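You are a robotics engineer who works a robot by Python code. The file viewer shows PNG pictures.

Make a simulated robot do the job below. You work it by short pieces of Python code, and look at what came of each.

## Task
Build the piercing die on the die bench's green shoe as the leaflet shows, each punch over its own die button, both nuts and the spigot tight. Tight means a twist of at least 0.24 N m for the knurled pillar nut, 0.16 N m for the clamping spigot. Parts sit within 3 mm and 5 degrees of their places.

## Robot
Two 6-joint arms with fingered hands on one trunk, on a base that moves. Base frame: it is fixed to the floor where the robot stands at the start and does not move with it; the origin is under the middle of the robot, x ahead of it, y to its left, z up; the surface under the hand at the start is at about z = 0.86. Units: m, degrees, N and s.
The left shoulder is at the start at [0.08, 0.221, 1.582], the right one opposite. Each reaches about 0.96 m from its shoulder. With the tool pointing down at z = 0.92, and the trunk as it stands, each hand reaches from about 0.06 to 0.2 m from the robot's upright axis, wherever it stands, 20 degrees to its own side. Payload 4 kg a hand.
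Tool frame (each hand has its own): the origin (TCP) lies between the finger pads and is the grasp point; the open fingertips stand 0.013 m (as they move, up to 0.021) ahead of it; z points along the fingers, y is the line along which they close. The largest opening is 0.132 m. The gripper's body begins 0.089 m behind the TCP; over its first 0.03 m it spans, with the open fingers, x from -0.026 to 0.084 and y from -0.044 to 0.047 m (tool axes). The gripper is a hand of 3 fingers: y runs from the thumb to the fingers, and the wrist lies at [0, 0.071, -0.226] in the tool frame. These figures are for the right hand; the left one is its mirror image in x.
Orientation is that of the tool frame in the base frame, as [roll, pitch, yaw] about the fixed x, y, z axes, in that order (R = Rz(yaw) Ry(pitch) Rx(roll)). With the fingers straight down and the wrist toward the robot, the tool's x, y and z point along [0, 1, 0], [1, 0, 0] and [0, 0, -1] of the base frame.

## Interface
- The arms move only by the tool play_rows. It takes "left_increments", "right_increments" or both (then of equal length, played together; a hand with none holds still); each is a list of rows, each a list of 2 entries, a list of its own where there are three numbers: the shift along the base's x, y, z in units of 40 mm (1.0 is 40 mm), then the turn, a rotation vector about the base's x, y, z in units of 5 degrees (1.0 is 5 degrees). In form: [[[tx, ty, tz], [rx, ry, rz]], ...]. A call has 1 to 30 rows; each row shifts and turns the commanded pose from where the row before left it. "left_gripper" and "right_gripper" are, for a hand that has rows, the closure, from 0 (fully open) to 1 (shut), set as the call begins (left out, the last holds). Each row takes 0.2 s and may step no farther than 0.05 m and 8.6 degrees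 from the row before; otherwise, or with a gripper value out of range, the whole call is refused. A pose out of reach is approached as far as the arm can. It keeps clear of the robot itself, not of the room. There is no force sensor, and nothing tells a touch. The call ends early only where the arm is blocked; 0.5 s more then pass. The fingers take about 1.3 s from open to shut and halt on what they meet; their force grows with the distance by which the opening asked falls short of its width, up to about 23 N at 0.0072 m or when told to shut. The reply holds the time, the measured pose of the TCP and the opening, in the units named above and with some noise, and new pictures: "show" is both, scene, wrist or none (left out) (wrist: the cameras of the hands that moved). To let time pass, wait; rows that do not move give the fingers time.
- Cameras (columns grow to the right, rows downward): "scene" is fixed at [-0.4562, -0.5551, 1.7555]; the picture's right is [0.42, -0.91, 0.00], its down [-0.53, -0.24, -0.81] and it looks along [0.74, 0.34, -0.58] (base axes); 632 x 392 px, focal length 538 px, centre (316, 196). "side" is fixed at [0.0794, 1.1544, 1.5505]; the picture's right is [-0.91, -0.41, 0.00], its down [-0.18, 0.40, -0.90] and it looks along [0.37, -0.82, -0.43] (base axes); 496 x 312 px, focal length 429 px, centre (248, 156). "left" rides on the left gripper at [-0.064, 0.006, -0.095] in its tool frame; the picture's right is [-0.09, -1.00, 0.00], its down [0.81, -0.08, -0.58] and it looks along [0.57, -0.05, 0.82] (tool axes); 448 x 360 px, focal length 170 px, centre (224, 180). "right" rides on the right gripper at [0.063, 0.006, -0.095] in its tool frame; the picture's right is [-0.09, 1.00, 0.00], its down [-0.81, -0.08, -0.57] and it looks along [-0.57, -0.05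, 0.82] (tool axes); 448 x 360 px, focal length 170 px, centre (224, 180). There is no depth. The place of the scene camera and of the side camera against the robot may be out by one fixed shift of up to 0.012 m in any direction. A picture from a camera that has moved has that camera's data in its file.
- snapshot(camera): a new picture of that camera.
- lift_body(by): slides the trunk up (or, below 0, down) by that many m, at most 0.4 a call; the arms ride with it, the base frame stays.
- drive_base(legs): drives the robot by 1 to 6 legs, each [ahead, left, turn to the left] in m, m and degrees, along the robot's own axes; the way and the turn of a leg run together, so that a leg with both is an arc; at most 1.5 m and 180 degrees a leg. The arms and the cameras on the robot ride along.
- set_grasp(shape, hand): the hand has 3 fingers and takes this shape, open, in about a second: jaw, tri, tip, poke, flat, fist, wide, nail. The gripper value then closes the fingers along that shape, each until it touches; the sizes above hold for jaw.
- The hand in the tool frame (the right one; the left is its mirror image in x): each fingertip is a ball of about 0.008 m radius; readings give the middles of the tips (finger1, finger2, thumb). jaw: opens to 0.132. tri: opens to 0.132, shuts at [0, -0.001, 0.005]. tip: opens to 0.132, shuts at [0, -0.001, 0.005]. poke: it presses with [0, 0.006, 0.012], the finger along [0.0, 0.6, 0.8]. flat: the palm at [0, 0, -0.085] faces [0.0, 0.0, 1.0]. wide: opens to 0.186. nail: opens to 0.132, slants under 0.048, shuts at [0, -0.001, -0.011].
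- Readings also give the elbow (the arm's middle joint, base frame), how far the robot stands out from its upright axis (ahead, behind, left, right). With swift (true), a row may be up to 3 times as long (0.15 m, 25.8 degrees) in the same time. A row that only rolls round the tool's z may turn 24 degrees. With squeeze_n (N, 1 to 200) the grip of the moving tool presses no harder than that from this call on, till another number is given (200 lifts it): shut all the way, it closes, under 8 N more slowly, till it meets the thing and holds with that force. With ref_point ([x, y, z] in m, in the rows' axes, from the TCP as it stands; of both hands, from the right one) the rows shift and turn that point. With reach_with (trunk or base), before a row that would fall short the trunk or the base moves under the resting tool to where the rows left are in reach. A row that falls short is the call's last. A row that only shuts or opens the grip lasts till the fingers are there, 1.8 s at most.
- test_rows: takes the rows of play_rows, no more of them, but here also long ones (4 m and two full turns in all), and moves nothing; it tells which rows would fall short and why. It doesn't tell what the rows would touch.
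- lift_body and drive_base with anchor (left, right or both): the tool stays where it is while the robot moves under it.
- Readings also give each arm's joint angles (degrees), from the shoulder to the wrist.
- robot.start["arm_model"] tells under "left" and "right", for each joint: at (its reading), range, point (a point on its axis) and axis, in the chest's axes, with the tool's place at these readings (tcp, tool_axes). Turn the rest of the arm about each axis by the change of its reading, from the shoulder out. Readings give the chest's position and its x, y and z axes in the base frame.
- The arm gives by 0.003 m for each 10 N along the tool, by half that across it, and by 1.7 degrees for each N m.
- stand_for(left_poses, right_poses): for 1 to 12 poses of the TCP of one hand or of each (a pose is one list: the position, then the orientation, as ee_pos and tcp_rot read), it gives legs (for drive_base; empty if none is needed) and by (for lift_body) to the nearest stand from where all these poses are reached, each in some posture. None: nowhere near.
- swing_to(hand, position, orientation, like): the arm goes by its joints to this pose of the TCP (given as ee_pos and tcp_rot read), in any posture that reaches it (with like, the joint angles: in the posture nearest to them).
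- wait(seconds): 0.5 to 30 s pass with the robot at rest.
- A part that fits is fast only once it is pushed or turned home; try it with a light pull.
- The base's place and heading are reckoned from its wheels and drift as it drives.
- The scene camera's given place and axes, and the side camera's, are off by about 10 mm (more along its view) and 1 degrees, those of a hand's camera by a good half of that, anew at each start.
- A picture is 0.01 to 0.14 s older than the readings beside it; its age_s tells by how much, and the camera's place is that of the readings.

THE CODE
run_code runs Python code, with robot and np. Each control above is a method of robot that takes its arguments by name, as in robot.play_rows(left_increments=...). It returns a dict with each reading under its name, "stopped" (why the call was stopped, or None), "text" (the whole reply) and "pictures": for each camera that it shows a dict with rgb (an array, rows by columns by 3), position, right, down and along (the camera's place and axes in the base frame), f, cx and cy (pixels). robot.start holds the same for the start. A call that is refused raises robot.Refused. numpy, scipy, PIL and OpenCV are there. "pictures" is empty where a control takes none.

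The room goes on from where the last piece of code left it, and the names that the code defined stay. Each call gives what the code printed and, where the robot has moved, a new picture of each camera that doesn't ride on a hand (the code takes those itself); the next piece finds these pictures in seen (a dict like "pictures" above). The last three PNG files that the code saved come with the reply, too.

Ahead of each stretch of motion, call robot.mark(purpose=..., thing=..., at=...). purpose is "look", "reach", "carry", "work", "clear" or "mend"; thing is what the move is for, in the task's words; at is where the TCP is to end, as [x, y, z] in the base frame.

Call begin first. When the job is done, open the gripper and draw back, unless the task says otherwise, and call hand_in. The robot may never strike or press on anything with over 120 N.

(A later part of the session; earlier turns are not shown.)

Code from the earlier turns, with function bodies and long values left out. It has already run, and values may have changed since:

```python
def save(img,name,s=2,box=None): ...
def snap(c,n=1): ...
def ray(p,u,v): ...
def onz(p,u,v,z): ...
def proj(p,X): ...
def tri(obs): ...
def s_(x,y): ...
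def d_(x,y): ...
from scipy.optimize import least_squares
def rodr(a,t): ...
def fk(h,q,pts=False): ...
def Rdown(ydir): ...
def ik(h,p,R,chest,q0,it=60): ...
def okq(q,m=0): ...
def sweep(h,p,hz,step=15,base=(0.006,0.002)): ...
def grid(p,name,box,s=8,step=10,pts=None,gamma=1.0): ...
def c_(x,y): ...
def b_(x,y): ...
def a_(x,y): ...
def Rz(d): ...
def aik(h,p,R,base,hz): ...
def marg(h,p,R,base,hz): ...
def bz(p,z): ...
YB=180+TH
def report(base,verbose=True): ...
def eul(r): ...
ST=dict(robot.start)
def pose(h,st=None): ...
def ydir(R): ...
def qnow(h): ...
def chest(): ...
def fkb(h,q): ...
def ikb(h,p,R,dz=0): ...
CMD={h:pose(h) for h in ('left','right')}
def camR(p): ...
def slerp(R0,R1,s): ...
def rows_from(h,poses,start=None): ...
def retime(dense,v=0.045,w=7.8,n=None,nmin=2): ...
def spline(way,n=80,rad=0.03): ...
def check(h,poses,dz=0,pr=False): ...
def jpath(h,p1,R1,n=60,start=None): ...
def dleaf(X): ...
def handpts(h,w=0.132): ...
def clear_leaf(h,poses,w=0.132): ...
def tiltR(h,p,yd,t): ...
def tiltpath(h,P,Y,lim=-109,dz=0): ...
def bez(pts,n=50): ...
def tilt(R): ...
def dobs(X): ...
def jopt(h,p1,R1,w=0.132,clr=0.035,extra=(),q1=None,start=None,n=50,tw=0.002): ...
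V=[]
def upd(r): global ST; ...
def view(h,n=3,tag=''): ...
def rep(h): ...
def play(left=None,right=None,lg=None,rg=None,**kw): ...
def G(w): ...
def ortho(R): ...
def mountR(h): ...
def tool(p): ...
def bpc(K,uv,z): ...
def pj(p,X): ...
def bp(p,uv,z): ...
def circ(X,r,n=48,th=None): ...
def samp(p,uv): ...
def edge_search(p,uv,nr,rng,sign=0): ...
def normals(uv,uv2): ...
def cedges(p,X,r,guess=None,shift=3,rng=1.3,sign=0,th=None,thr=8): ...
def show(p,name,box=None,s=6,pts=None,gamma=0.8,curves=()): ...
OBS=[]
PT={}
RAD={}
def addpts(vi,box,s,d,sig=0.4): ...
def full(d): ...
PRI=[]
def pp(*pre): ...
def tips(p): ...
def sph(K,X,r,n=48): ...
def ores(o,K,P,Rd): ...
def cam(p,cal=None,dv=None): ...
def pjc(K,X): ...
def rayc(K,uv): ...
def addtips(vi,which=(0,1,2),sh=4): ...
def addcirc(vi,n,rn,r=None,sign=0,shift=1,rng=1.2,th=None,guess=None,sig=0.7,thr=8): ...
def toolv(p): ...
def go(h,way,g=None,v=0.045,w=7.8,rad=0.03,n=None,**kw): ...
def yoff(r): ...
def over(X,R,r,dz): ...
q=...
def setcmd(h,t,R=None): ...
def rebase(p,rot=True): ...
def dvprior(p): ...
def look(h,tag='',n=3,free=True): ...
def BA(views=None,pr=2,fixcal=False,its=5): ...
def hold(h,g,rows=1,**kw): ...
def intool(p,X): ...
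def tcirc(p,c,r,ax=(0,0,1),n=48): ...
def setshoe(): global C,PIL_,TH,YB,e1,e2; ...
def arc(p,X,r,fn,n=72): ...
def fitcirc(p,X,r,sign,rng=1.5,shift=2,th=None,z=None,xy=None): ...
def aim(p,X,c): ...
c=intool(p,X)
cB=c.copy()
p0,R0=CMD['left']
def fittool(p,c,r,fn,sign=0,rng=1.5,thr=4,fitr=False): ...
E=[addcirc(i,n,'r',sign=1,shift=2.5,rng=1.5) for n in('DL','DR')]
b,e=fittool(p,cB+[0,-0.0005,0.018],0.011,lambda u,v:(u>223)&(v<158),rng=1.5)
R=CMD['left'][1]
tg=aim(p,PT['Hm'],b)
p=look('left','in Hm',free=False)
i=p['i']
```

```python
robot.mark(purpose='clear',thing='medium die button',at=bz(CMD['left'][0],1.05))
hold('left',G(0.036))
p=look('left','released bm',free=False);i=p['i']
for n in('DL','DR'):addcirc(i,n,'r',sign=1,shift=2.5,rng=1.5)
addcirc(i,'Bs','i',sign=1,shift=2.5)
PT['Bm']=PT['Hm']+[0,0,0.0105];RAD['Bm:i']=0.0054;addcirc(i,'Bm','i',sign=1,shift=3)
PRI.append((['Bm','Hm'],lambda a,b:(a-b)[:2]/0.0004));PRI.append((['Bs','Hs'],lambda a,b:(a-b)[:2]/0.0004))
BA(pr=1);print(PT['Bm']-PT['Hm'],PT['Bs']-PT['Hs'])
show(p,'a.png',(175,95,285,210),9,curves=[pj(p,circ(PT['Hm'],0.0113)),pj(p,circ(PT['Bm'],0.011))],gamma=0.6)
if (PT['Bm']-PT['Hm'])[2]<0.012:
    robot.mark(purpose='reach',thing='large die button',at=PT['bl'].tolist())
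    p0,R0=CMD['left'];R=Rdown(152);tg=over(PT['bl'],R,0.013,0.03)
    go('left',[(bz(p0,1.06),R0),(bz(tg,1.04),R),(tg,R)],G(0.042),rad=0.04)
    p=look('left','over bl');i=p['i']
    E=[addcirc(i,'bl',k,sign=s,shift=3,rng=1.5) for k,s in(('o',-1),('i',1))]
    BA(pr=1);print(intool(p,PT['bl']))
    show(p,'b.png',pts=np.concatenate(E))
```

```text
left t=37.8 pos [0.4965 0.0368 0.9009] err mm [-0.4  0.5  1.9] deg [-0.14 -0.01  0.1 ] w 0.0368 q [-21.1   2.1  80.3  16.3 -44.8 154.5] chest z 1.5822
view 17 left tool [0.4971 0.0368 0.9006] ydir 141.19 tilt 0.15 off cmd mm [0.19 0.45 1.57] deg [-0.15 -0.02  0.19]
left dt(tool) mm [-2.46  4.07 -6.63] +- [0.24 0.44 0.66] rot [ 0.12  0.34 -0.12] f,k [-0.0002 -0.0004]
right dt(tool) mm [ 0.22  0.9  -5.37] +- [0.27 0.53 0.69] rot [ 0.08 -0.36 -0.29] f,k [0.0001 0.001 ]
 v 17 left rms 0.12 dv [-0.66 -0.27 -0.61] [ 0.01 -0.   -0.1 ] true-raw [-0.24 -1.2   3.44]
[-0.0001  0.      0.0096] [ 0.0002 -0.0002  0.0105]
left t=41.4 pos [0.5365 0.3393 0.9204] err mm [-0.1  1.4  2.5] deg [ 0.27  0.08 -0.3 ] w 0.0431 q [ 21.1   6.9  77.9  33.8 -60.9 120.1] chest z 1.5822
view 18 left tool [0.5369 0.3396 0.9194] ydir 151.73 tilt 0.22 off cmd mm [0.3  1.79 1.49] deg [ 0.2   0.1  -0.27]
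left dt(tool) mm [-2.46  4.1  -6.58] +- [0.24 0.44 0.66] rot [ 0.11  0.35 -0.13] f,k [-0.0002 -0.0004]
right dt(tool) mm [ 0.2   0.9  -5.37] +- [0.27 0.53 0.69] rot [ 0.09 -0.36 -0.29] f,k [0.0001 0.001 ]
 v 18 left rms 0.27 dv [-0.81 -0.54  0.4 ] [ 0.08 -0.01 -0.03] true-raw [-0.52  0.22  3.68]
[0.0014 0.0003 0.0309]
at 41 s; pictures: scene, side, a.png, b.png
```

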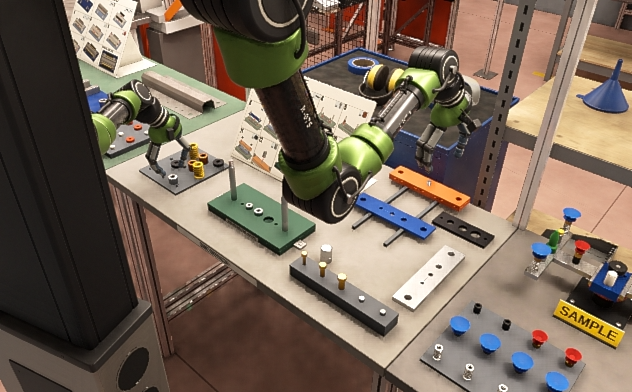

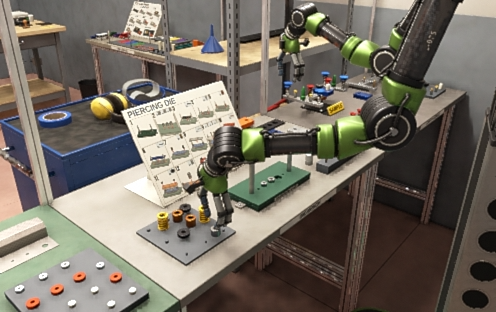

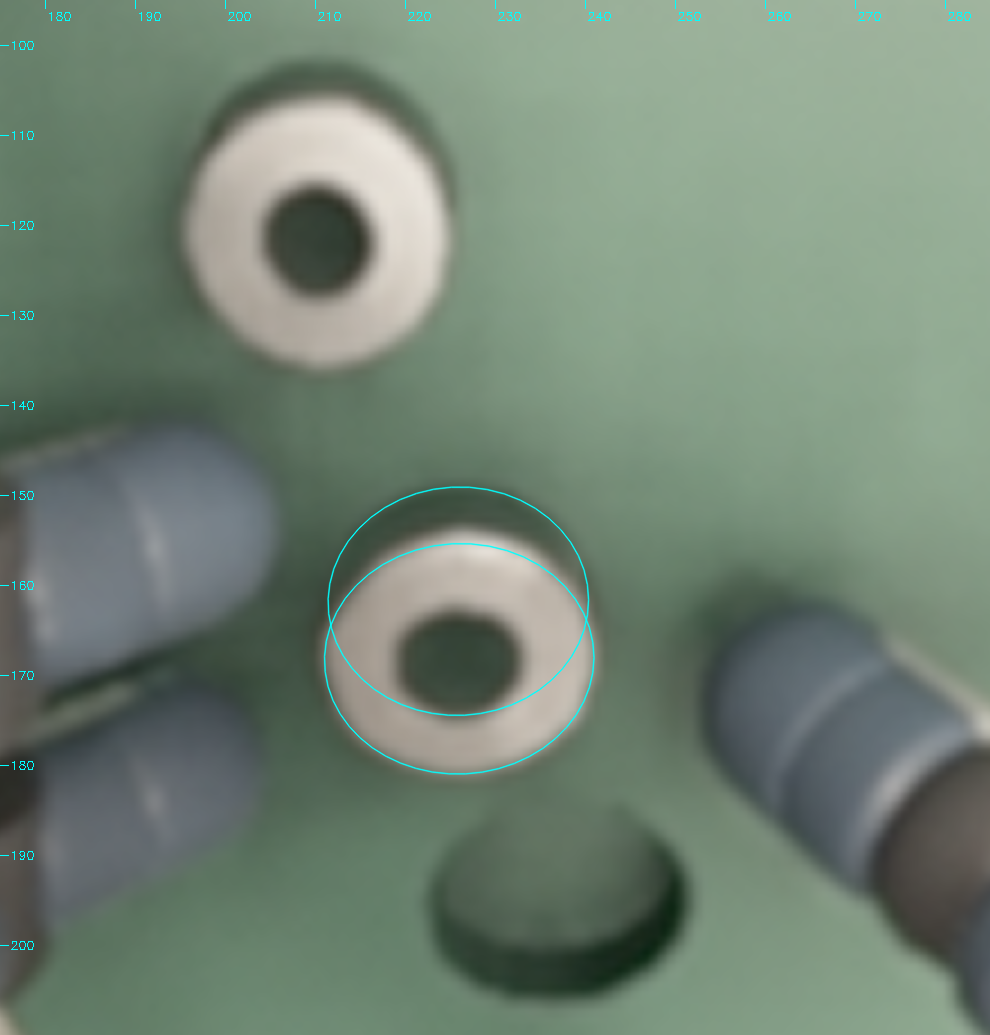

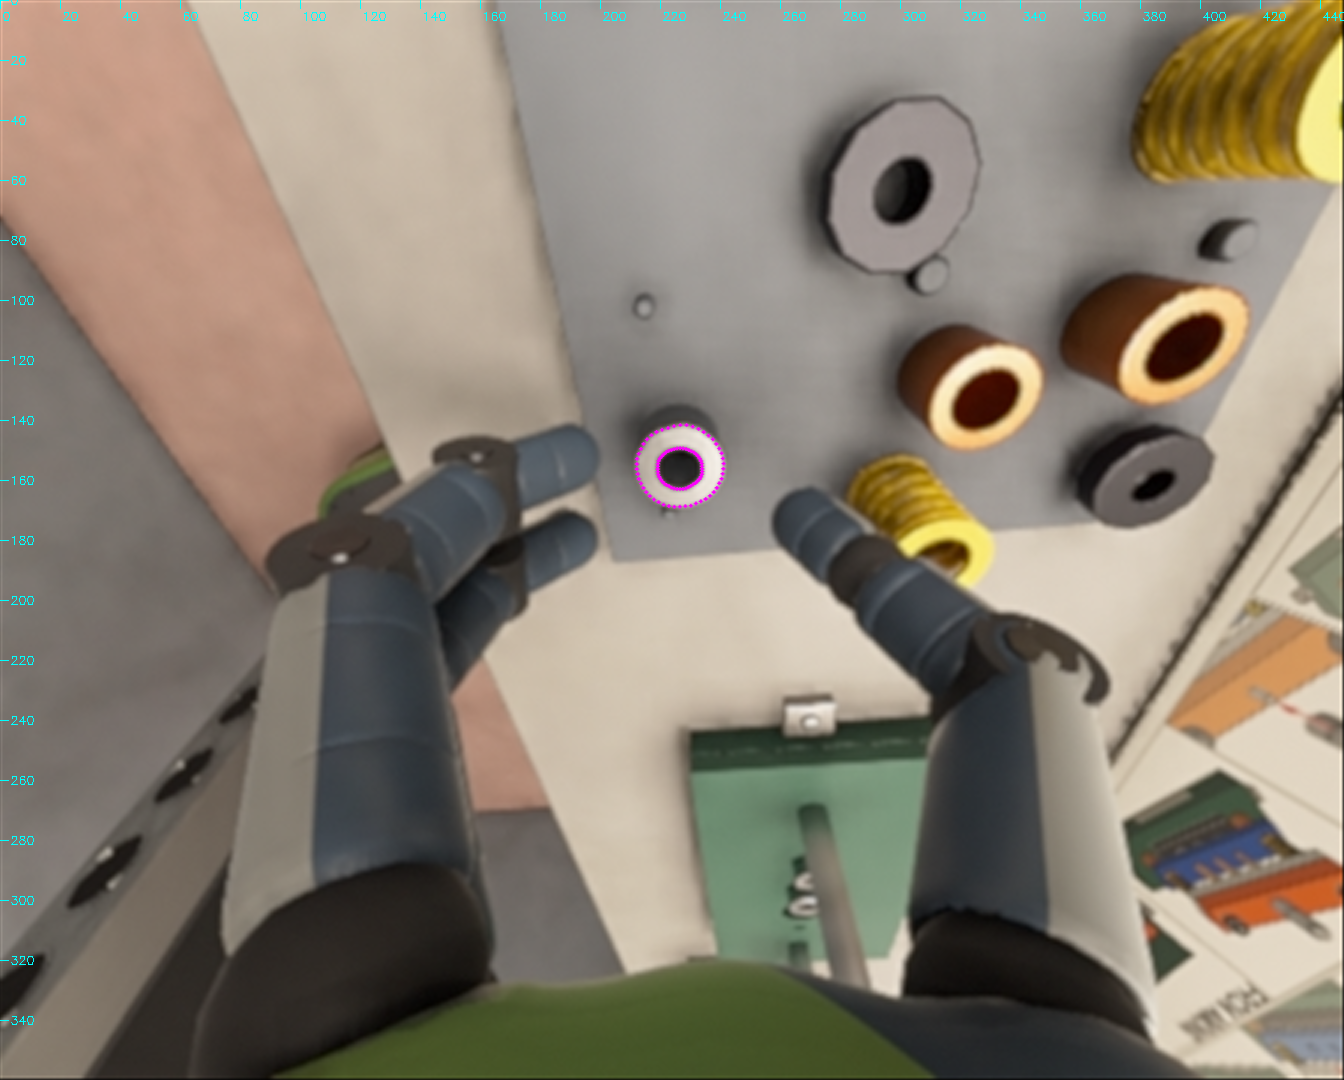

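```python
for n in('sp1','sp2'):addcirc(i,n,'o',sign=-1,shift=3,rng=1.5);addcirc(i,n,'i',sign=1,shift=3,rng=1.5)
addpts(i,(0,0),3,dict(tNR=(611,562),shNL=(694,773),nut1=(903,190),nut2=(1153,483)),0.7)
BA(pr=1)
R=CMD['left'][1];tg=aim(p,PT['bl'],[0,0.0016,0.0005])
go('left',[(tg+[0,0,0.016],R),(tg,R)],v=0.015,rad=0.008)
hold('left',1.0,squeeze_n=10);print(ST['left_fingertips'])
p=look('left','grip bl',free=True);i=p['i']
for n in('sp2',):addcirc(i,n,'o',sign=-1,shift=3,rng=1.5);addcirc(i,n,'i',sign=1,shift=3,rng=1.5)
BA(pr=1)
X,r,rms,e=fitcirc(p,PT['bl'],0.007,1);cB=intool(p,X);print(cB,r,rms,'moved',X-PT['bl']);rB=r
show(p,'a.png',(180,130,280,230),10,e,curves=[tcirc(p,cB,0.013),tcirc(p,cB+[0,0,0.018],0.013)],gamma=0.6)
assert 0.015<ST['left_grip_width']<0.026
robot.mark(purpose='carry',thing='large die button',at=(PT['Hl']+[0,0,0.014]).tolist())
p0,R0=CMD['left'];R=Rdown(140);tg=PT['Hl']+[0,0,0.018]-R@(cB+[0,0,0.018])
go('left',[(p0+[0,0,0.018],R0)],v=0.012,n=2)
go('left',[(p0+[-0.005,-0.01,0.165],R0),(bz(tg,1.06),R),(tg,R)],rad=0.045)
print(ST['left_fingertips'])
p=look('left','over Hl');i=p['i']
E=[addcirc(i,'DL','r',sign=1,shift=3,rng=1.5)]+[addcirc(i,n,'i',sign=1,shift=3) for n in('Bs','Bm')]
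BA(pr=1)
show(p,'b.png',(175,60,285,220),7,np.concatenate(E),curves=[pj(p,circ(PT['Hl'],0.0133)),tcirc(p,cB+[0,0,0.018],0.013),tcirc(p,cB,rB)],gamma=0.6)
```

```text
left dt(tool) mm [-2.5   4.02 -6.68] +- [0.24 0.44 0.66] rot [ 0.12  0.31 -0.1 ] f,k [-0.0002 -0.0005]
right dt(tool) mm [ 0.25  0.92 -5.41] +- [0.27 0.53 0.69] rot [ 0.08 -0.37 -0.28] f,k [0.0001 0.001 ]
 v 18 left rms 0.35 dv [-0.82 -0.36  0.3 ] [0.08 0.03 0.01] true-raw [-0.55  0.38  3.6 ]
left t=42.7 pos [0.5371 0.3382 0.8893] err mm [0.1 0.3 0.6] deg [ 0.27  0.08 -0.3 ] w 0.0431 q [ 20.8   8.2  71.1  35.6 -56.1 116.7] chest z 1.5822
left t=44.6 pos [0.5372 0.3381 0.8892] err mm [0.2 0.2 0.5] deg [ 0.27  0.08 -0.3 ] w 0.0194 q [ 20.8   8.2  71.1  35.6 -56.1 116.7] chest z 1.5822
[[-0.012, 0.0171, 0.0049], [0.0119, 0.0162, 0.0055], [-0.0002, -0.017, 0.0022]]
view 19 left tool [0.5375 0.3373 0.888 ] ydir 151.74 tilt 0.25 off cmd mm [ 0.56 -0.65 -0.67] deg [ 0.24  0.07 -0.26]
left dt(tool) mm [-2.46  3.99 -6.68] +- [0.23 0.44 0.65] rot [ 0.14  0.3  -0.11] f,k [-0.0002 -0.0006]
right dt(tool) mm [ 0.25  0.92 -5.38] +- [0.27 0.53 0.69] rot [ 0.07 -0.37 -0.27] f,k [0.0001 0.001 ]
 v 19 left rms 0.33 dv [-0.81  0.92  1.65] [ 0.    0.01 -0.05] true-raw [-0.42 -0.26  3.47]
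[-0.0009  0.0013  0.0004] 0.006768507645079468 0.09975815573788478 moved [0.0008 0.     0.    ]
left t=45.6 pos [0.5386 0.3361 0.9068] err mm [ 1.6 -1.8  0.1] deg [ 0.27  0.08 -0.2 ] w 0.0186 q [ 20.7   7.5  74.9  34.4 -58.6 118.9] chest z 1.5822
left t=49.4 pos [0.4863 0.0019 0.9203] err mm [-0.5 -0.2 -0.8] deg [ 0.13  0.15 -0.3 ] w 0.0188 q [-26.3   2.3  83.6  12.2 -47.4 160.8] chest z 1.5823
[[-0.012, 0.0171, 0.0049], [0.0119, 0.0162, 0.0055], [-0.0002, -0.017, 0.0022]]
view 20 left tool [0.4868 0.0017 0.9203] ydir 139.71 tilt 0.12 off cmd mm [-0.03 -0.43 -0.76] deg [ 0.05  0.11 -0.29]
left dt(tool) mm [-2.45  3.97 -6.69] +- [0.23 0.44 0.65] rot [ 0.14  0.3  -0.1 ] f,k [-0.0002 -0.0006]
right dt(tool) mm [ 0.24  0.91 -5.4 ] +- [0.27 0.53 0.69] rot [ 0.08 -0.37 -0.27] f,k [0.0001 0.0011]
 v 20 left rms 0.10 dv [-0.34 -0.12  0.24] [ 0.07  0.04 -0.01] true-raw [-0.32 -0.51  3.12]
at 49 s; pictures: scene, side, a.png, b.png
```

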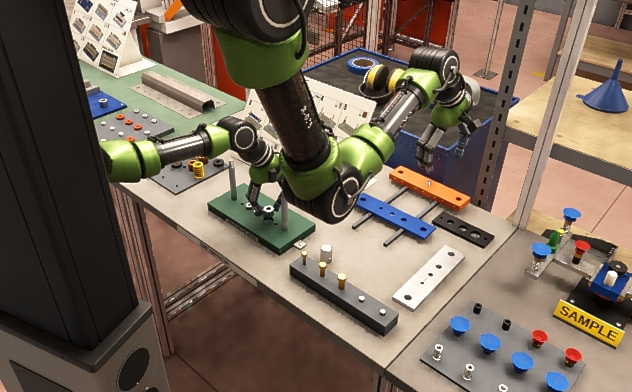

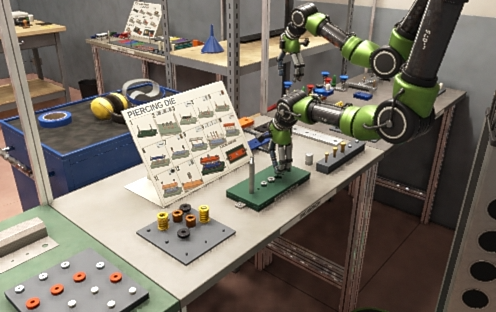

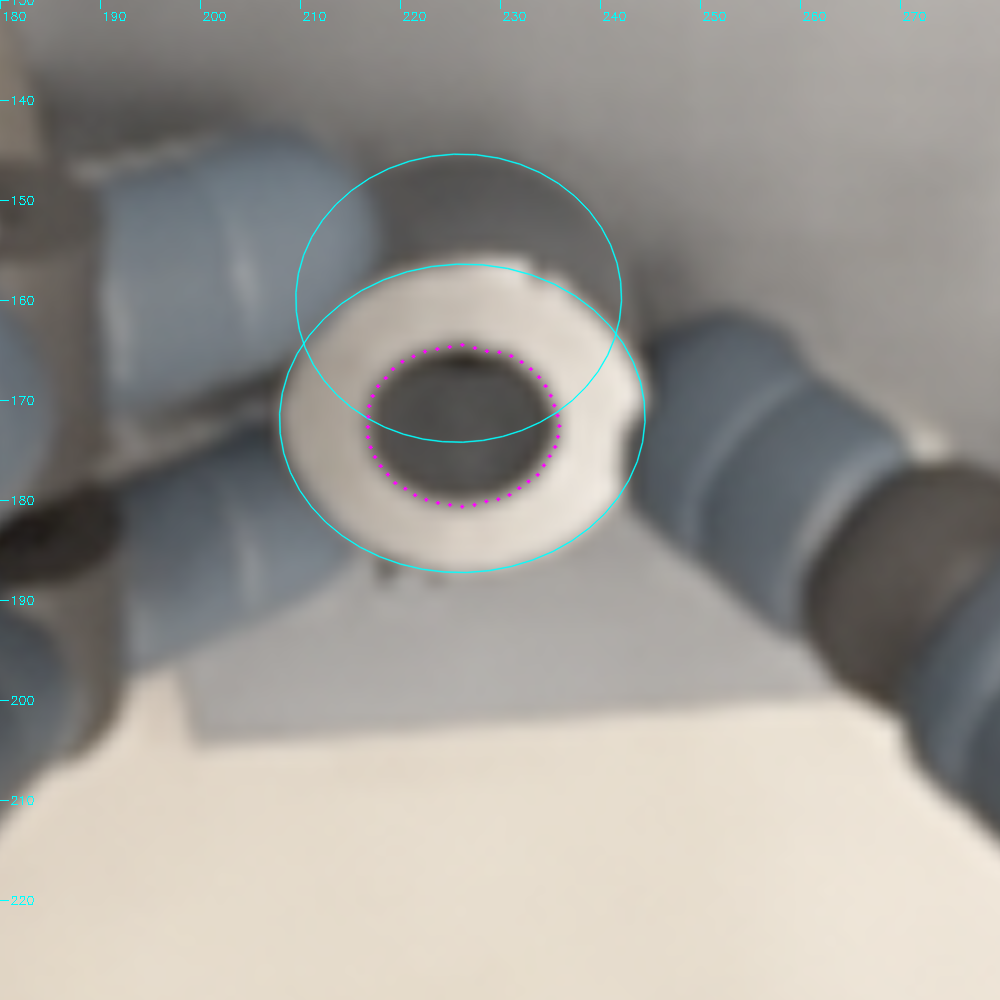

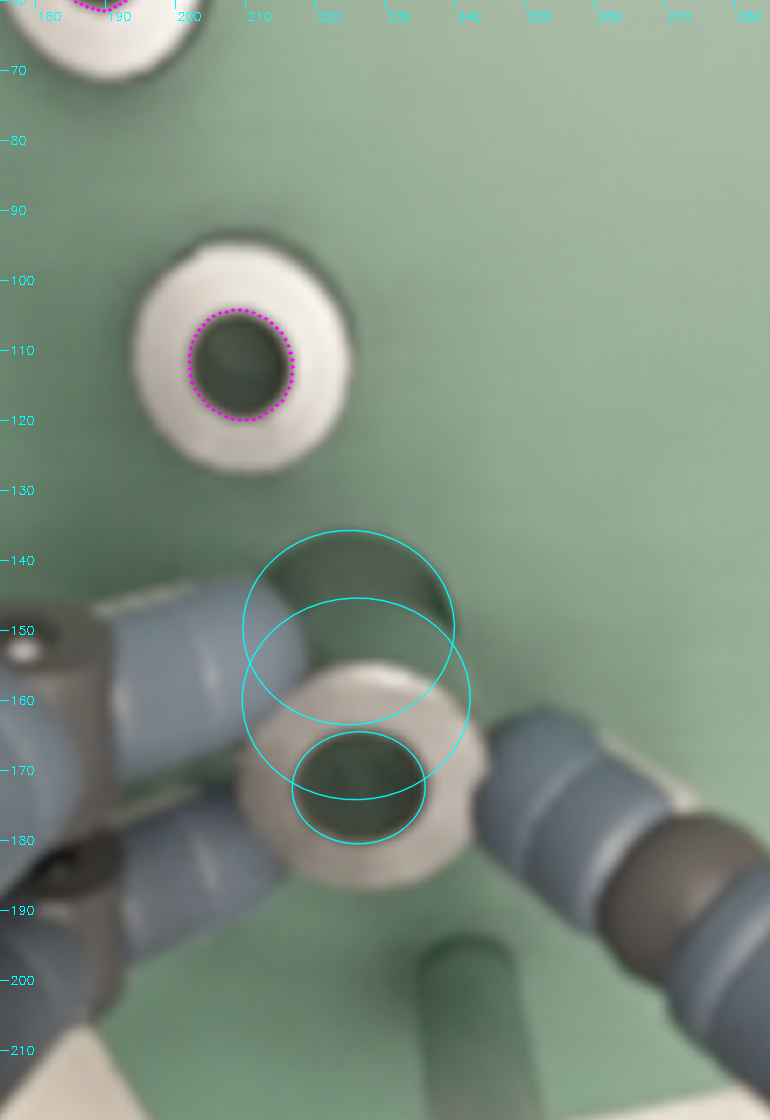

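```python
E=[addcirc(i,'Hl','r',sign=1,shift=0,rng=1.8,th=arc(p,PT['Hl'],0.0133,lambda u,v:(u>214)&(v<148)))]
BA(pr=1)
b,e=fittool(p,cB+[0,-0.0008,0.018],0.013,lambda u,v:(u>221)&(v<159)&((v<149.5)|(v>153)),rng=1.6,thr=3);E.append(e)
print('pocket in tool',intool(p,PT['Hl']))
show(p,'b.png',(200,125,255,190),16,np.concatenate(E),curves=[pj(p,circ(PT['Hl'],0.0133)),tcirc(p,b,0.013)],gamma=0.6)
```

```text
left dt(tool) mm [-2.45  3.98 -6.68] +- [0.23 0.44 0.65] rot [ 0.14  0.3  -0.11] f,k [-0.0002 -0.0006]
right dt(tool) mm [ 0.24  0.91 -5.4 ] +- [0.27 0.53 0.69] rot [ 0.08 -0.37 -0.27] f,k [0.0001 0.0011]
 v 20 left rms 0.10 dv [-0.34 -0.11  0.21] [ 0.07  0.04 -0.01] true-raw [-0.32 -0.5   3.09]
held [-1.03  0.43 13.  ] n 16 rms 0.16
pocket in tool [-0.0015  0.0021  0.0359]
at 49 s; pictures: b.png
```

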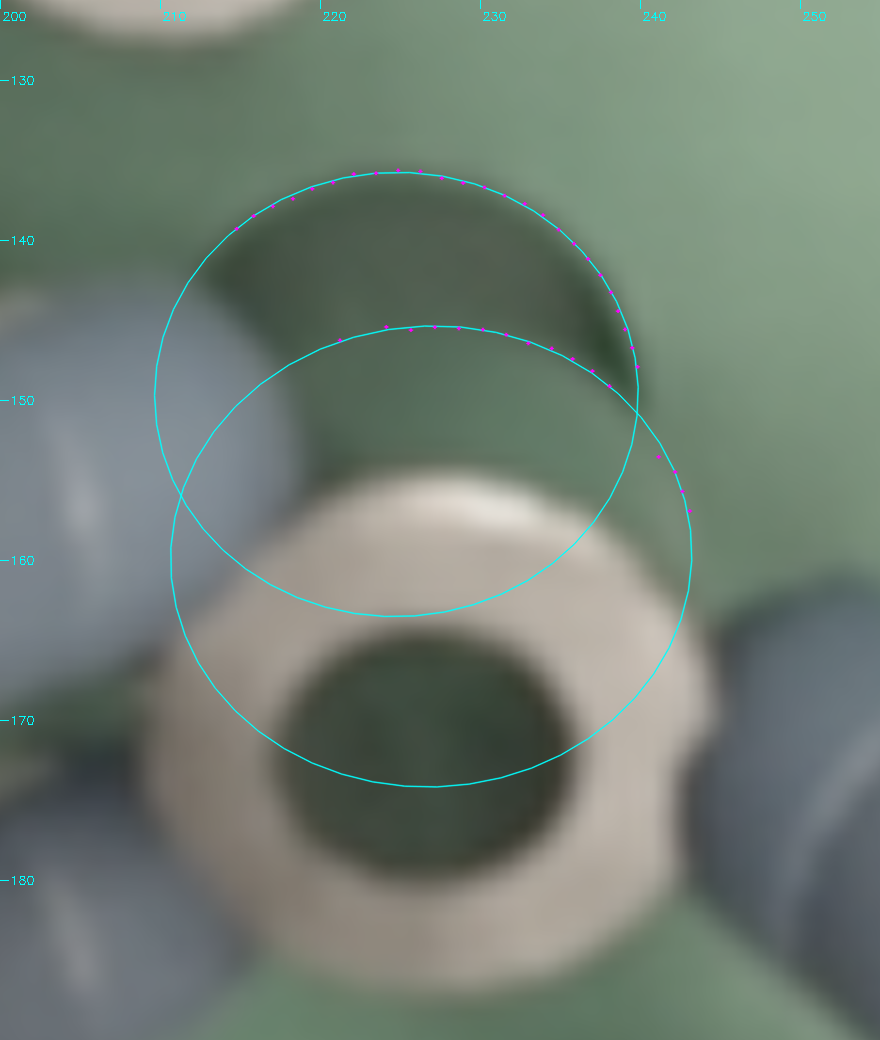

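```python
R=CMD['left'][1];tg=aim(p,PT['Hl'],b)
go('left',[(tg+[0,0,0.008],R),(tg-[0,0,0.0038],R)],v=0.006,rad=0.003)
print(ST['left_fingertips'])
p=look('left','in Hl',free=False);i=p['i']
E=[addcirc(i,'DL','r',sign=1,shift=3,rng=1.5)]+[addcirc(i,n,'i',sign=1,shift=3) for n in('Bs','Bm')];BA(pr=1)
h_=intool(p,PT['Hl']);print('pocket in tool',h_,'foot',b)
t_,e=fittool(p,cB,rB,lambda u,v:u>0,sign=1);print(t_-cB)
if h_[2]<b[2]-0.0025 and np.linalg.norm(t_-cB)<0.0006:
    robot.mark(purpose='clear',thing='large die button',at=bz(CMD['left'][0],1.05))
    hold('left',G(0.04))
    p=look('left','released bl',free=False);i=p['i']
    E=[addcirc(i,'DL','r',sign=1,shift=3,rng=1.5)]+[addcirc(i,n,'i',sign=1,shift=3) for n in('Bs','Bm')]
    PT['Bl']=PT['Hl']+[0,0,0.010];RAD['Bl:i']=0.0068;addcirc(i,'Bl','i',sign=1,shift=3)
    PRI.append((['Bl','Hl'],lambda a,b:(a-b)[:2]/0.0004))
    BA(pr=1);print(PT['Bl']-PT['Hl'],PT['Bm']-PT['Hm'],PT['Bs']-PT['Hs'])
show(p,'a.png',(165,55,295,210),7,curves=[pj(p,circ(PT['Hl'],0.0133))],gamma=0.6)
```

```text
left t=50.9 pos [0.4863 0.003  0.8998] err mm [0.2 0.3 0.5] deg [ 0.13  0.15 -0.4 ] w 0.0188 q [-26.2   2.9  79.4  13.2 -43.9 159.4] chest z 1.5823
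[[-0.012, 0.0171, 0.0049], [0.0119, 0.0162, 0.0055], [-0.0002, -0.017, 0.0022]]
view 21 left tool [0.4868 0.0024 0.8991] ydir 139.66 tilt 0.17 off cmd mm [ 0.65 -0.27 -0.18] deg [ 0.13  0.1  -0.34]
left dt(tool) mm [-2.44  3.99 -6.68] +- [0.23 0.44 0.65] rot [ 0.14  0.3  -0.11] f,k [-0.0002 -0.0006]
right dt(tool) mm [ 0.24  0.91 -5.4 ] +- [0.27 0.53 0.69] rot [ 0.08 -0.37 -0.27] f,k [0.0001 0.0011]
 v 21 left rms 0.16 dv [-0.99  0.51  0.77] [-0.01  0.05 -0.06] true-raw [-0.08 -0.86  2.93]
pocket in tool [-0.0012  0.0008  0.0145] foot [-0.001   0.0004  0.0184]
held [-1.09  1.03  6.77] n 72 rms 0.12
[-0.0002 -0.0003  0.    ]
left t=52.6 pos [0.4865 0.003  0.8987] err mm [ 0.4  0.3 -0.6] deg [ 0.13  0.15 -0.4 ] w 0.036 q [-26.2   2.9  79.3  13.2 -43.8 159.4] chest z 1.5823
view 22 left tool [0.4864 0.0029 0.8985] ydir 139.67 tilt 0.17 off cmd mm [ 0.25  0.23 -0.73] deg [ 0.09  0.14 -0.33]
left dt(tool) mm [-2.43  4.   -6.67] +- [0.23 0.44 0.65] rot [ 0.14  0.31 -0.11] f,k [-0.0002 -0.0005]
right dt(tool) mm [ 0.23  0.9  -5.39] +- [0.27 0.53 0.69] rot [ 0.09 -0.36 -0.26] f,k [0.0001 0.0011]
 v 22 left rms 0.13 dv [-0.16 -0.17  0.04] [ 0.03  0.02 -0.08] true-raw [-0.3  -0.61  2.26]
[ 0.0003 -0.0002  0.0105] [0.0001 0.0004 0.0102] [ 0.0001 -0.0002  0.0105]
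at 53 s; pictures: scene, side, a.png
```

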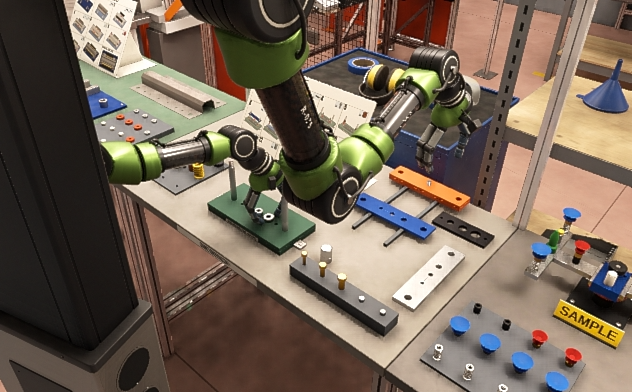

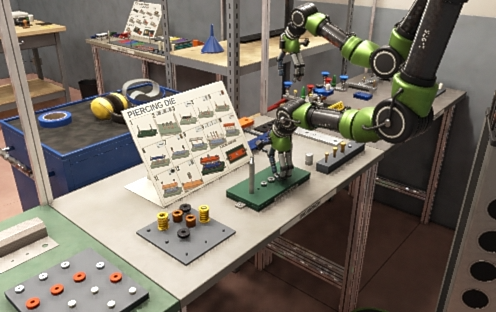

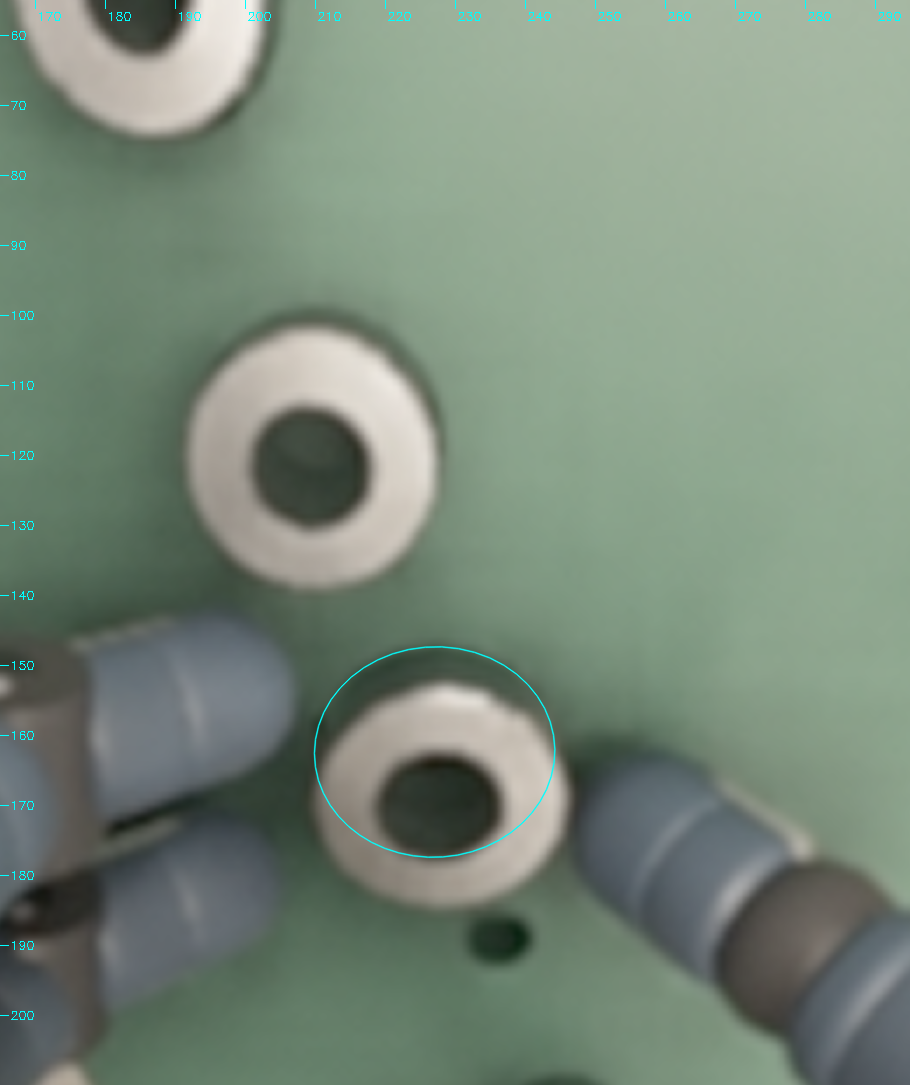

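```python
show(V[5],'a.png',(115,40,245,155),9,gamma=0.6);show(V[5],'b.png',(330,0,448,160),7,gamma=0.6);show(V[3],'c.png',(0,120,230,260),6,gamma=0.6)
pp('blk','blue','wh','org')
```

```text
blk_dL   [ 0.7106 -0.3889  0.8683] +- [1.2 1.5 2.4] bench [ 0.7926 -0.1671] {}
blk_dR   [ 0.6741 -0.51    0.8676] +- [1.3 1.7 2.9] bench [ 0.7927 -0.2936] {}
blk_l    [ 0.6812 -0.4838  0.8665] +- [1.1 1.6 2.5] bench [ 0.7919 -0.2665] {}
blk_m    [ 0.6921 -0.4496  0.8658] +- [1.1 1.5 2.4] bench [ 0.7925 -0.2305] {}
blk_s    [ 0.7022 -0.4159  0.867 ] +- [1.2 1.5 2.4] bench [ 0.7924 -0.1954] {}
blue_L   [ 0.682  -0.1785  0.878 ] +- [1.5 1.7 4.4] bench [0.7044 0.0261] {}
blue_R   [ 0.6303 -0.3621  0.8776] +- [0.9 1.2 2.2] bench [ 0.708  -0.1646] {}
blue_l   [ 0.646  -0.3046  0.8787] +- [0.9 1.1 2.2] bench [ 0.7064 -0.1051] {}
blue_m   [ 0.6559 -0.2699  0.8787] +- [0.9 1.1 2.2] bench [ 0.7059 -0.0689] {}
blue_s   [ 0.666  -0.2354  0.8781] +- [0.8 1.  2.2] bench [ 0.7056 -0.0331] {}
org_L    [ 0.8444 -0.2321  0.8869] +- [3.3 1.5 4.4] bench [0.8755 0.0217] {}
org_R    [ 0.7852 -0.4129  0.8888] +- [1.4 1.5 2.3] bench [ 0.871  -0.1685] {}
wh_L     [ 0.3954 -0.3937  0.871 ] +- [1.4 1.2 2.4] bench [ 0.4923 -0.2627] {}
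wh_R     [ 0.5778 -0.4464  0.87  ] +- [1.  1.4 2.3] bench [ 0.6821 -0.2605] {}
wh_l     [ 0.5208 -0.4303  0.8697] +- [1.1 1.3 2.5] bench [ 0.6229 -0.2616] {}
wh_m     [ 0.486  -0.4204  0.8696] +- [1.2 1.3 2.4] bench [ 0.5867 -0.2621] {}
wh_s     [ 0.4517 -0.4107  0.8707] +- [1.2 1.2 2.4] bench [ 0.5511 -0.2627] {}
at 53 s; pictures: a.png, b.png, c.png
```

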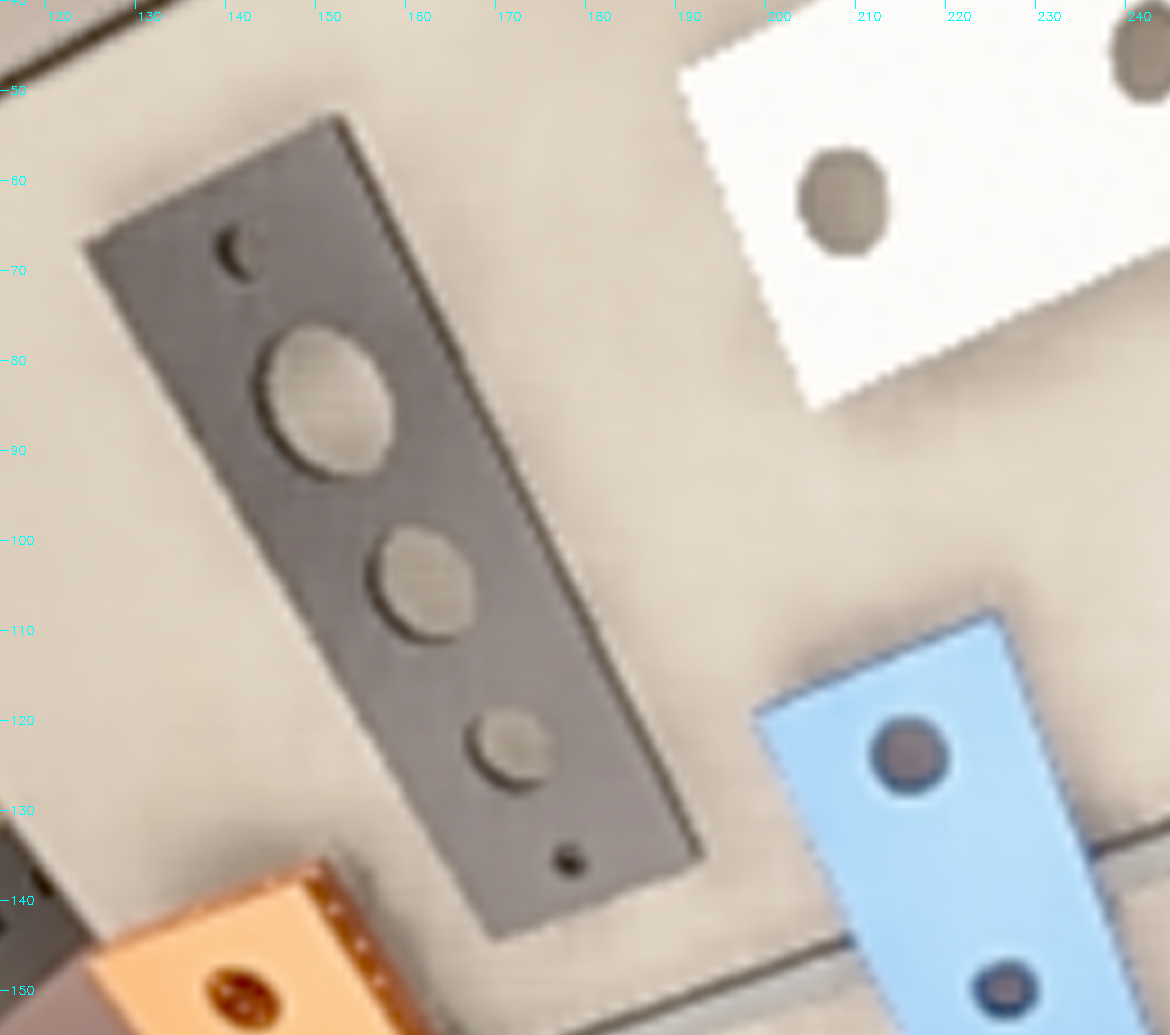

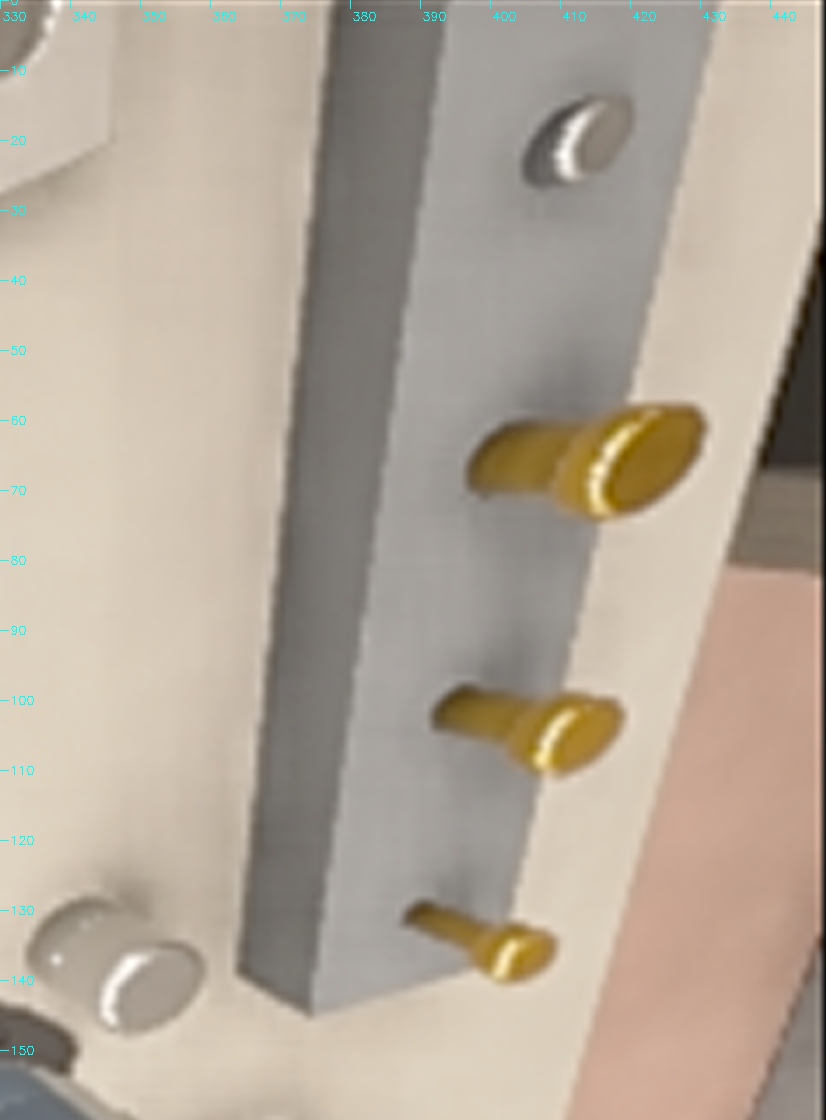

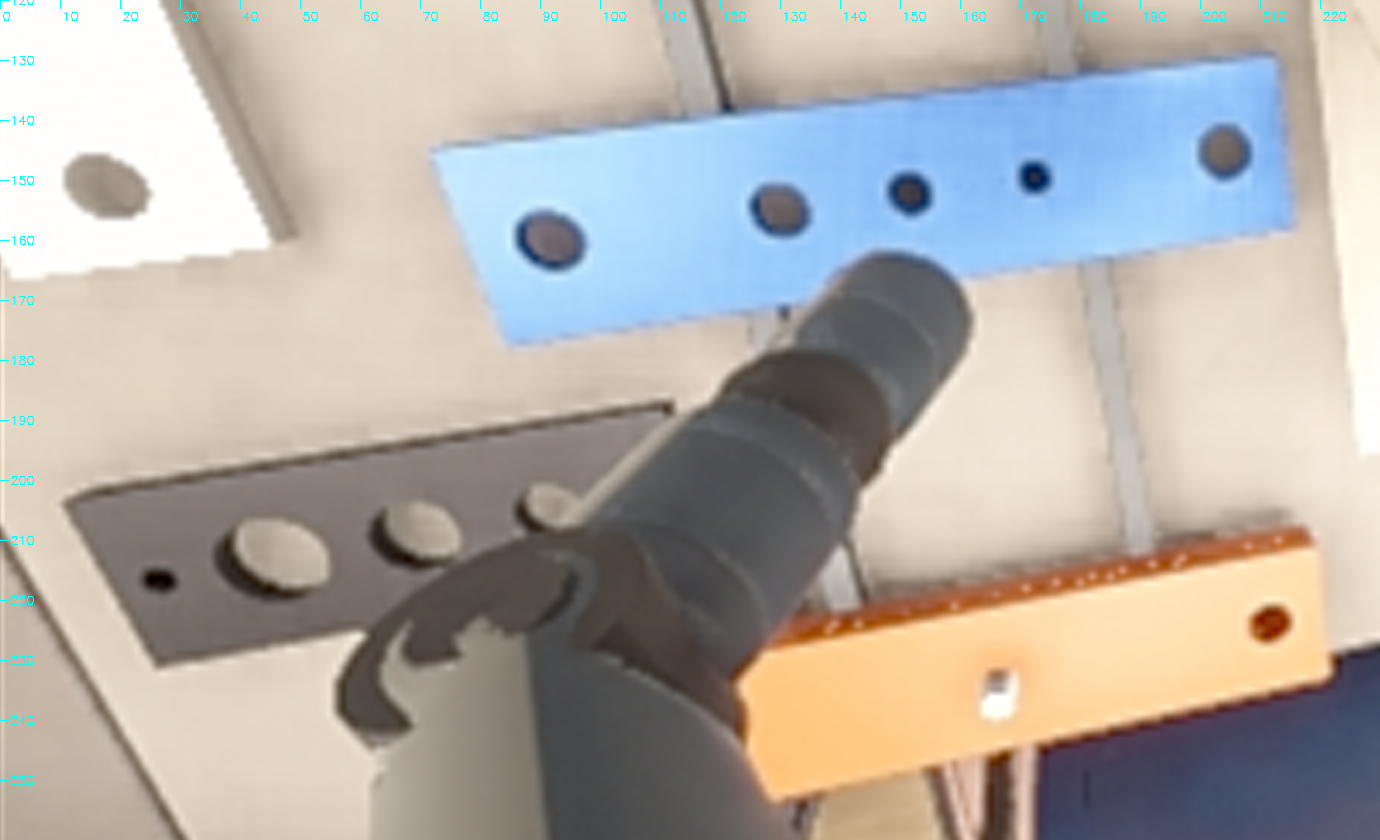

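```python
addpts(5,(115,40),9,dict(kFR=(83,243),kNR=(333,115),kNL=(697,860),kFL=(497,942),kNLb=(706,857),blk_l=(324,402),blk_m=(421,584),blk_s=(508,749),blk_dL=(569,861),blk_dR=(241,252),bluNR=(999,607),bluFR=(753,713),whFR=(676,72),whFL=(810,413),orgFR=(87,961),orgNR=(308,876)),0.5)
addpts(3,(0,120),6,dict(kNR=(64,501),kFR=(158,669),kNL=(668,411),kNRb=(92,488),kNLb=(673,402),blk_dR=(158,580),blk_l=(273,557),blk_m=(415,535),bluNR=(428,149),bluFR=(510,348),bluNL=(1278,53),bluFL=(1296,229),whFL=(274,246),whFLb=(297,239),whFR=(8,281),orgFR=(772,802),orgFL=(1332,679),orgNL=(1315,547),orgNLb=(1307,526)),0.5)
addpts(1,(120,140),8,dict(kNL=(922,572),kNLb=(930,557),kFL=(1067,590),kNR=(845,808),kFR=(968,824),bluNR=(689,609),bluFR=(835,629),whFL=(726,683),whFLb=(724,664),whFR=(711,774),orgNR=(1113,695),orgFR=(1252,724)),0.5)
for n in('kNRb','bluNL','bluFL','orgFL','orgNL','orgNLb'):PT[n]=bp(V[3],[o for o in OBS if o['n']==n][0]['uv'],0.87)
PRI.append((['kNL','kNR','kFL','kFR','blk_m','blk_s','blk_l','blk_dL','blk_dR'],lambda a,b,c,d,m,s,l,e,f:np.r_[a+d-b-c,[x[2]-m[2] for x in(a,b,c,s,e)],s+l-2*m,e+f-2*m]/0.0002))
PRI.append((['kNL','kNLb','kNR','kNRb'],lambda a,b,c,d:np.r_[(a-b)[:2],(c-d)[:2],b[2]-d[2]]/0.0001))
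PRI.append((['whFL','whFLb'],lambda a,b:(a-b)[:2]/0.0001));PRI.append((['orgNL','orgNLb'],lambda a,b:(a-b)[:2]/0.0001))
PRI.append((['whFL','whFR','wh_L','wh_R','wh_m','wh_s','wh_l'],lambda a,b,L,R,m,s,l:np.r_[[x[2]-m[2] for x in(a,b,L,s)],L+R-2*m,s+l-2*m]/0.0002))
PRI.append((['bluNL','bluNR','bluFL','bluFR','blue_m','blue_s','blue_l','blue_L','blue_R'],lambda a,b,c,d,m,s,l,e,f:np.r_[a+d-b-c,[x[2]-m[2] for x in(a,b,c,s,e)],s+l-2*m,e+f-2*m]/0.0002))
PRI.append((['orgNL','orgNR','orgFL','orgFR','org_L','org_R'],lambda a,b,c,d,e,f:np.r_[a+d-b-c,[x[2]-e[2] for x in(a,b,c,f)]]/0.0002))
BA(pr=1);setshoe();pp('k','blk','blu','wh','org')
def axis(a,b): u=PT[a]-PT[b];return np.degrees(np.arctan2(u[1],u[0]))+90,np.linalg.norm(u)
print(axis('kNL','kNR'),axis('blk_dL','blk_dR'),axis('blue_L','blue_R'),axis('org_L','org_R'),axis('wh_L','wh_R'),YB)
for dz in(0,-0.04,-0.08,-0.12,-0.16):
    print(dz,[(y,None if (q:=ikb('right',bz(PT['blk_m'],0.874),Rdown(y),dz)) is None else np.round(q[[2,3,5]]).tolist()) for y in(148,152,156)])
```

```text
left dt(tool) mm [-2.43  3.99 -6.74] +- [0.23 0.43 0.65] rot [ 0.15  0.3  -0.1 ] f,k [-0.0002 -0.0005]
right dt(tool) mm [ 0.36  0.96 -5.46] +- [0.26 0.5  0.69] rot [ 0.04 -0.38 -0.27] f,k [0.     0.0012]
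 v 22 left rms 0.13 dv [-0.18 -0.18  0.03] [ 0.03  0.02 -0.08] true-raw [-0.32 -0.62  2.26]
blk_dL   [ 0.7106 -0.3889  0.868 ] +- [0.9 1.  1.6] bench [ 0.7925 -0.1675] {}
blk_dR   [ 0.6736 -0.5099  0.868 ] +- [1.  1.2 1.7] bench [ 0.792 -0.294] {}
blk_l    [ 0.6813 -0.4837  0.868 ] +- [0.9 1.2 1.7] bench [ 0.7918 -0.2667] {}
blk_m    [ 0.6921 -0.4494  0.868 ] +- [0.8 1.  1.6] bench [ 0.7923 -0.2308] {}
blk_s    [ 0.7029 -0.4151  0.868 ] +- [0.9 1.  1.6] bench [ 0.7927 -0.1948] {}
bluFL    [ 0.7149 -0.1664  0.878 ] +- [1.  1.  1.5] bench [0.7325 0.0468] {}
bluFR    [ 0.6517 -0.3889  0.8779] +- [0.8 0.9 1.5] bench [ 0.7361 -0.1844] {}
bluNL    [ 0.6605 -0.1513  0.878 ] +- [0.9 1.  1.5] bench [0.6761 0.0456] {}
bluNR    [ 0.5973 -0.3737  0.878 ] +- [0.8 0.9 1.5] bench [ 0.6797 -0.1857] {}
blue_L   [ 0.6819 -0.1785  0.878 ] +- [0.9 1.  1.5] bench [0.7044 0.0257] {}
blue_R   [ 0.6302 -0.3621  0.878 ] +- [0.8 1.  1.5] bench [ 0.7078 -0.165 ] {}
blue_l   [ 0.646 -0.305  0.878] +- [0.8 0.9 1.5] bench [ 0.7066 -0.1058] {}
blue_m   [ 0.656  -0.2703  0.878 ] +- [0.6 0.7 1.5] bench [ 0.7061 -0.0696] {}
blue_s   [ 0.666  -0.2356  0.878 ] +- [0.8 0.9 1.5] bench [ 0.7057 -0.0335] {}
kFL      [ 0.7401 -0.3853  0.868 ] +- [1.  1.  1.6] bench [ 0.8198 -0.1555] {}
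kFR      [ 0.6966 -0.5284  0.868 ] +- [1.  1.3 1.7] bench [ 0.8194 -0.3051] {}
kNL      [ 0.6876 -0.3693  0.868 ] +- [0.8 0.9 1.6] bench [ 0.7649 -0.1554] {}
kNLb     [ 0.6876 -0.3693  0.8598] +- [0.8 0.9 1.8] bench [ 0.7649 -0.1554] {}
kNR      [ 0.6441 -0.5124  0.868 ] +- [0.9 1.2 1.6] bench [ 0.7645 -0.3049] {}
kNRb     [ 0.6441 -0.5124  0.8598] +- [0.9 1.2 1.8] bench [ 0.7645 -0.3049] {}
orgFL    [ 0.8793 -0.2215  0.887 ] +- [1.8 1.2 1.8] bench [0.9058 0.0415] {}
orgFR    [ 0.8077 -0.4405  0.887 ] +- [1.4 1.3 1.8] bench [ 0.9004 -0.1889] {}
orgNL    [ 0.8235 -0.2048  0.887 ] +- [1.6 1.  1.9] bench [0.8476 0.0413] {}
orgNLb   [ 0.8235 -0.2048  0.871 ] +- [1.6 1.  3.5] bench [0.8476 0.0413] {}
orgNR    [ 0.752  -0.4239  0.887 ] +- [1.3 1.2 1.8] bench [ 0.8423 -0.189 ] {}
org_L    [ 0.8447 -0.2321  0.887 ] +- [1.9 1.4 1.8] bench [0.8757 0.0213] {}
org_R    [ 0.7858 -0.4138  0.8871] +- [1.3 1.6 1.8] bench [ 0.8717 -0.1696] {}
whFL     [ 0.6048 -0.4241  0.8711] +- [0.8 1.  1.6] bench [ 0.7014 -0.2317] {}
whFLb    [ 0.6048 -0.4241  0.8618] +- [0.8 1.  2. ] bench [ 0.7014 -0.2317] {}
whFR     [ 0.5895 -0.4792  0.8712] +- [0.9 1.1 1.6] bench [ 0.7027 -0.2889] {}
wh_L     [ 0.3954 -0.3937  0.8712] +- [1.2 1.1 1.6] bench [ 0.4922 -0.263 ] {}
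wh_R     [ 0.5778 -0.4462  0.8711] +- [0.9 1.1 1.6] bench [ 0.6819 -0.2607] {}
wh_l     [ 0.5212 -0.4296  0.8711] +- [1.  1.1 1.6] bench [ 0.6229 -0.2611] {}
wh_m     [ 0.4866 -0.42    0.8711] +- [0.8 0.9 1.6] bench [ 0.587  -0.2618] {}
wh_s     [ 0.452  -0.4103  0.8712] +- [1.  1.1 1.6] bench [ 0.5511 -0.2626] {}
(np.float64(163.09533520696067), np.float64(0.14951183825142528)) (np.float64(163.01106916321595), np.float64(0.12648947452443465)) (np.float64(164.26755237712968), np.float64(0.19075729554720994)) (np.float64(162.04298217464628), np.float64(0.19096370989143874)) (np.float64(253.9468130917464), np.float64(0.18974374673070052)) 163.2411536155345
0 [(148, None), (152, None), (156, None)]
-0.04 [(148, None), (152, None), (156, None)]
-0.08 [(148, [31.0, -16.0, -157.0]), (152, [32.0, -11.0, -164.0]), (156, [33.0, -5.0, -172.0])]
-0.12 [(148, [46.0, -12.0, -161.0]), (152, [47.0, -8.0, -167.0]), (156, [47.0, -4.0, -174.0])]
-0.16 [(148, [56.0, -11.0, -163.0]), (152, [56.0, -7.0, -169.0]), (156, [57.0, -4.0, -174.0])]
at 53 s; pictures: none, as the robot has not moved
```

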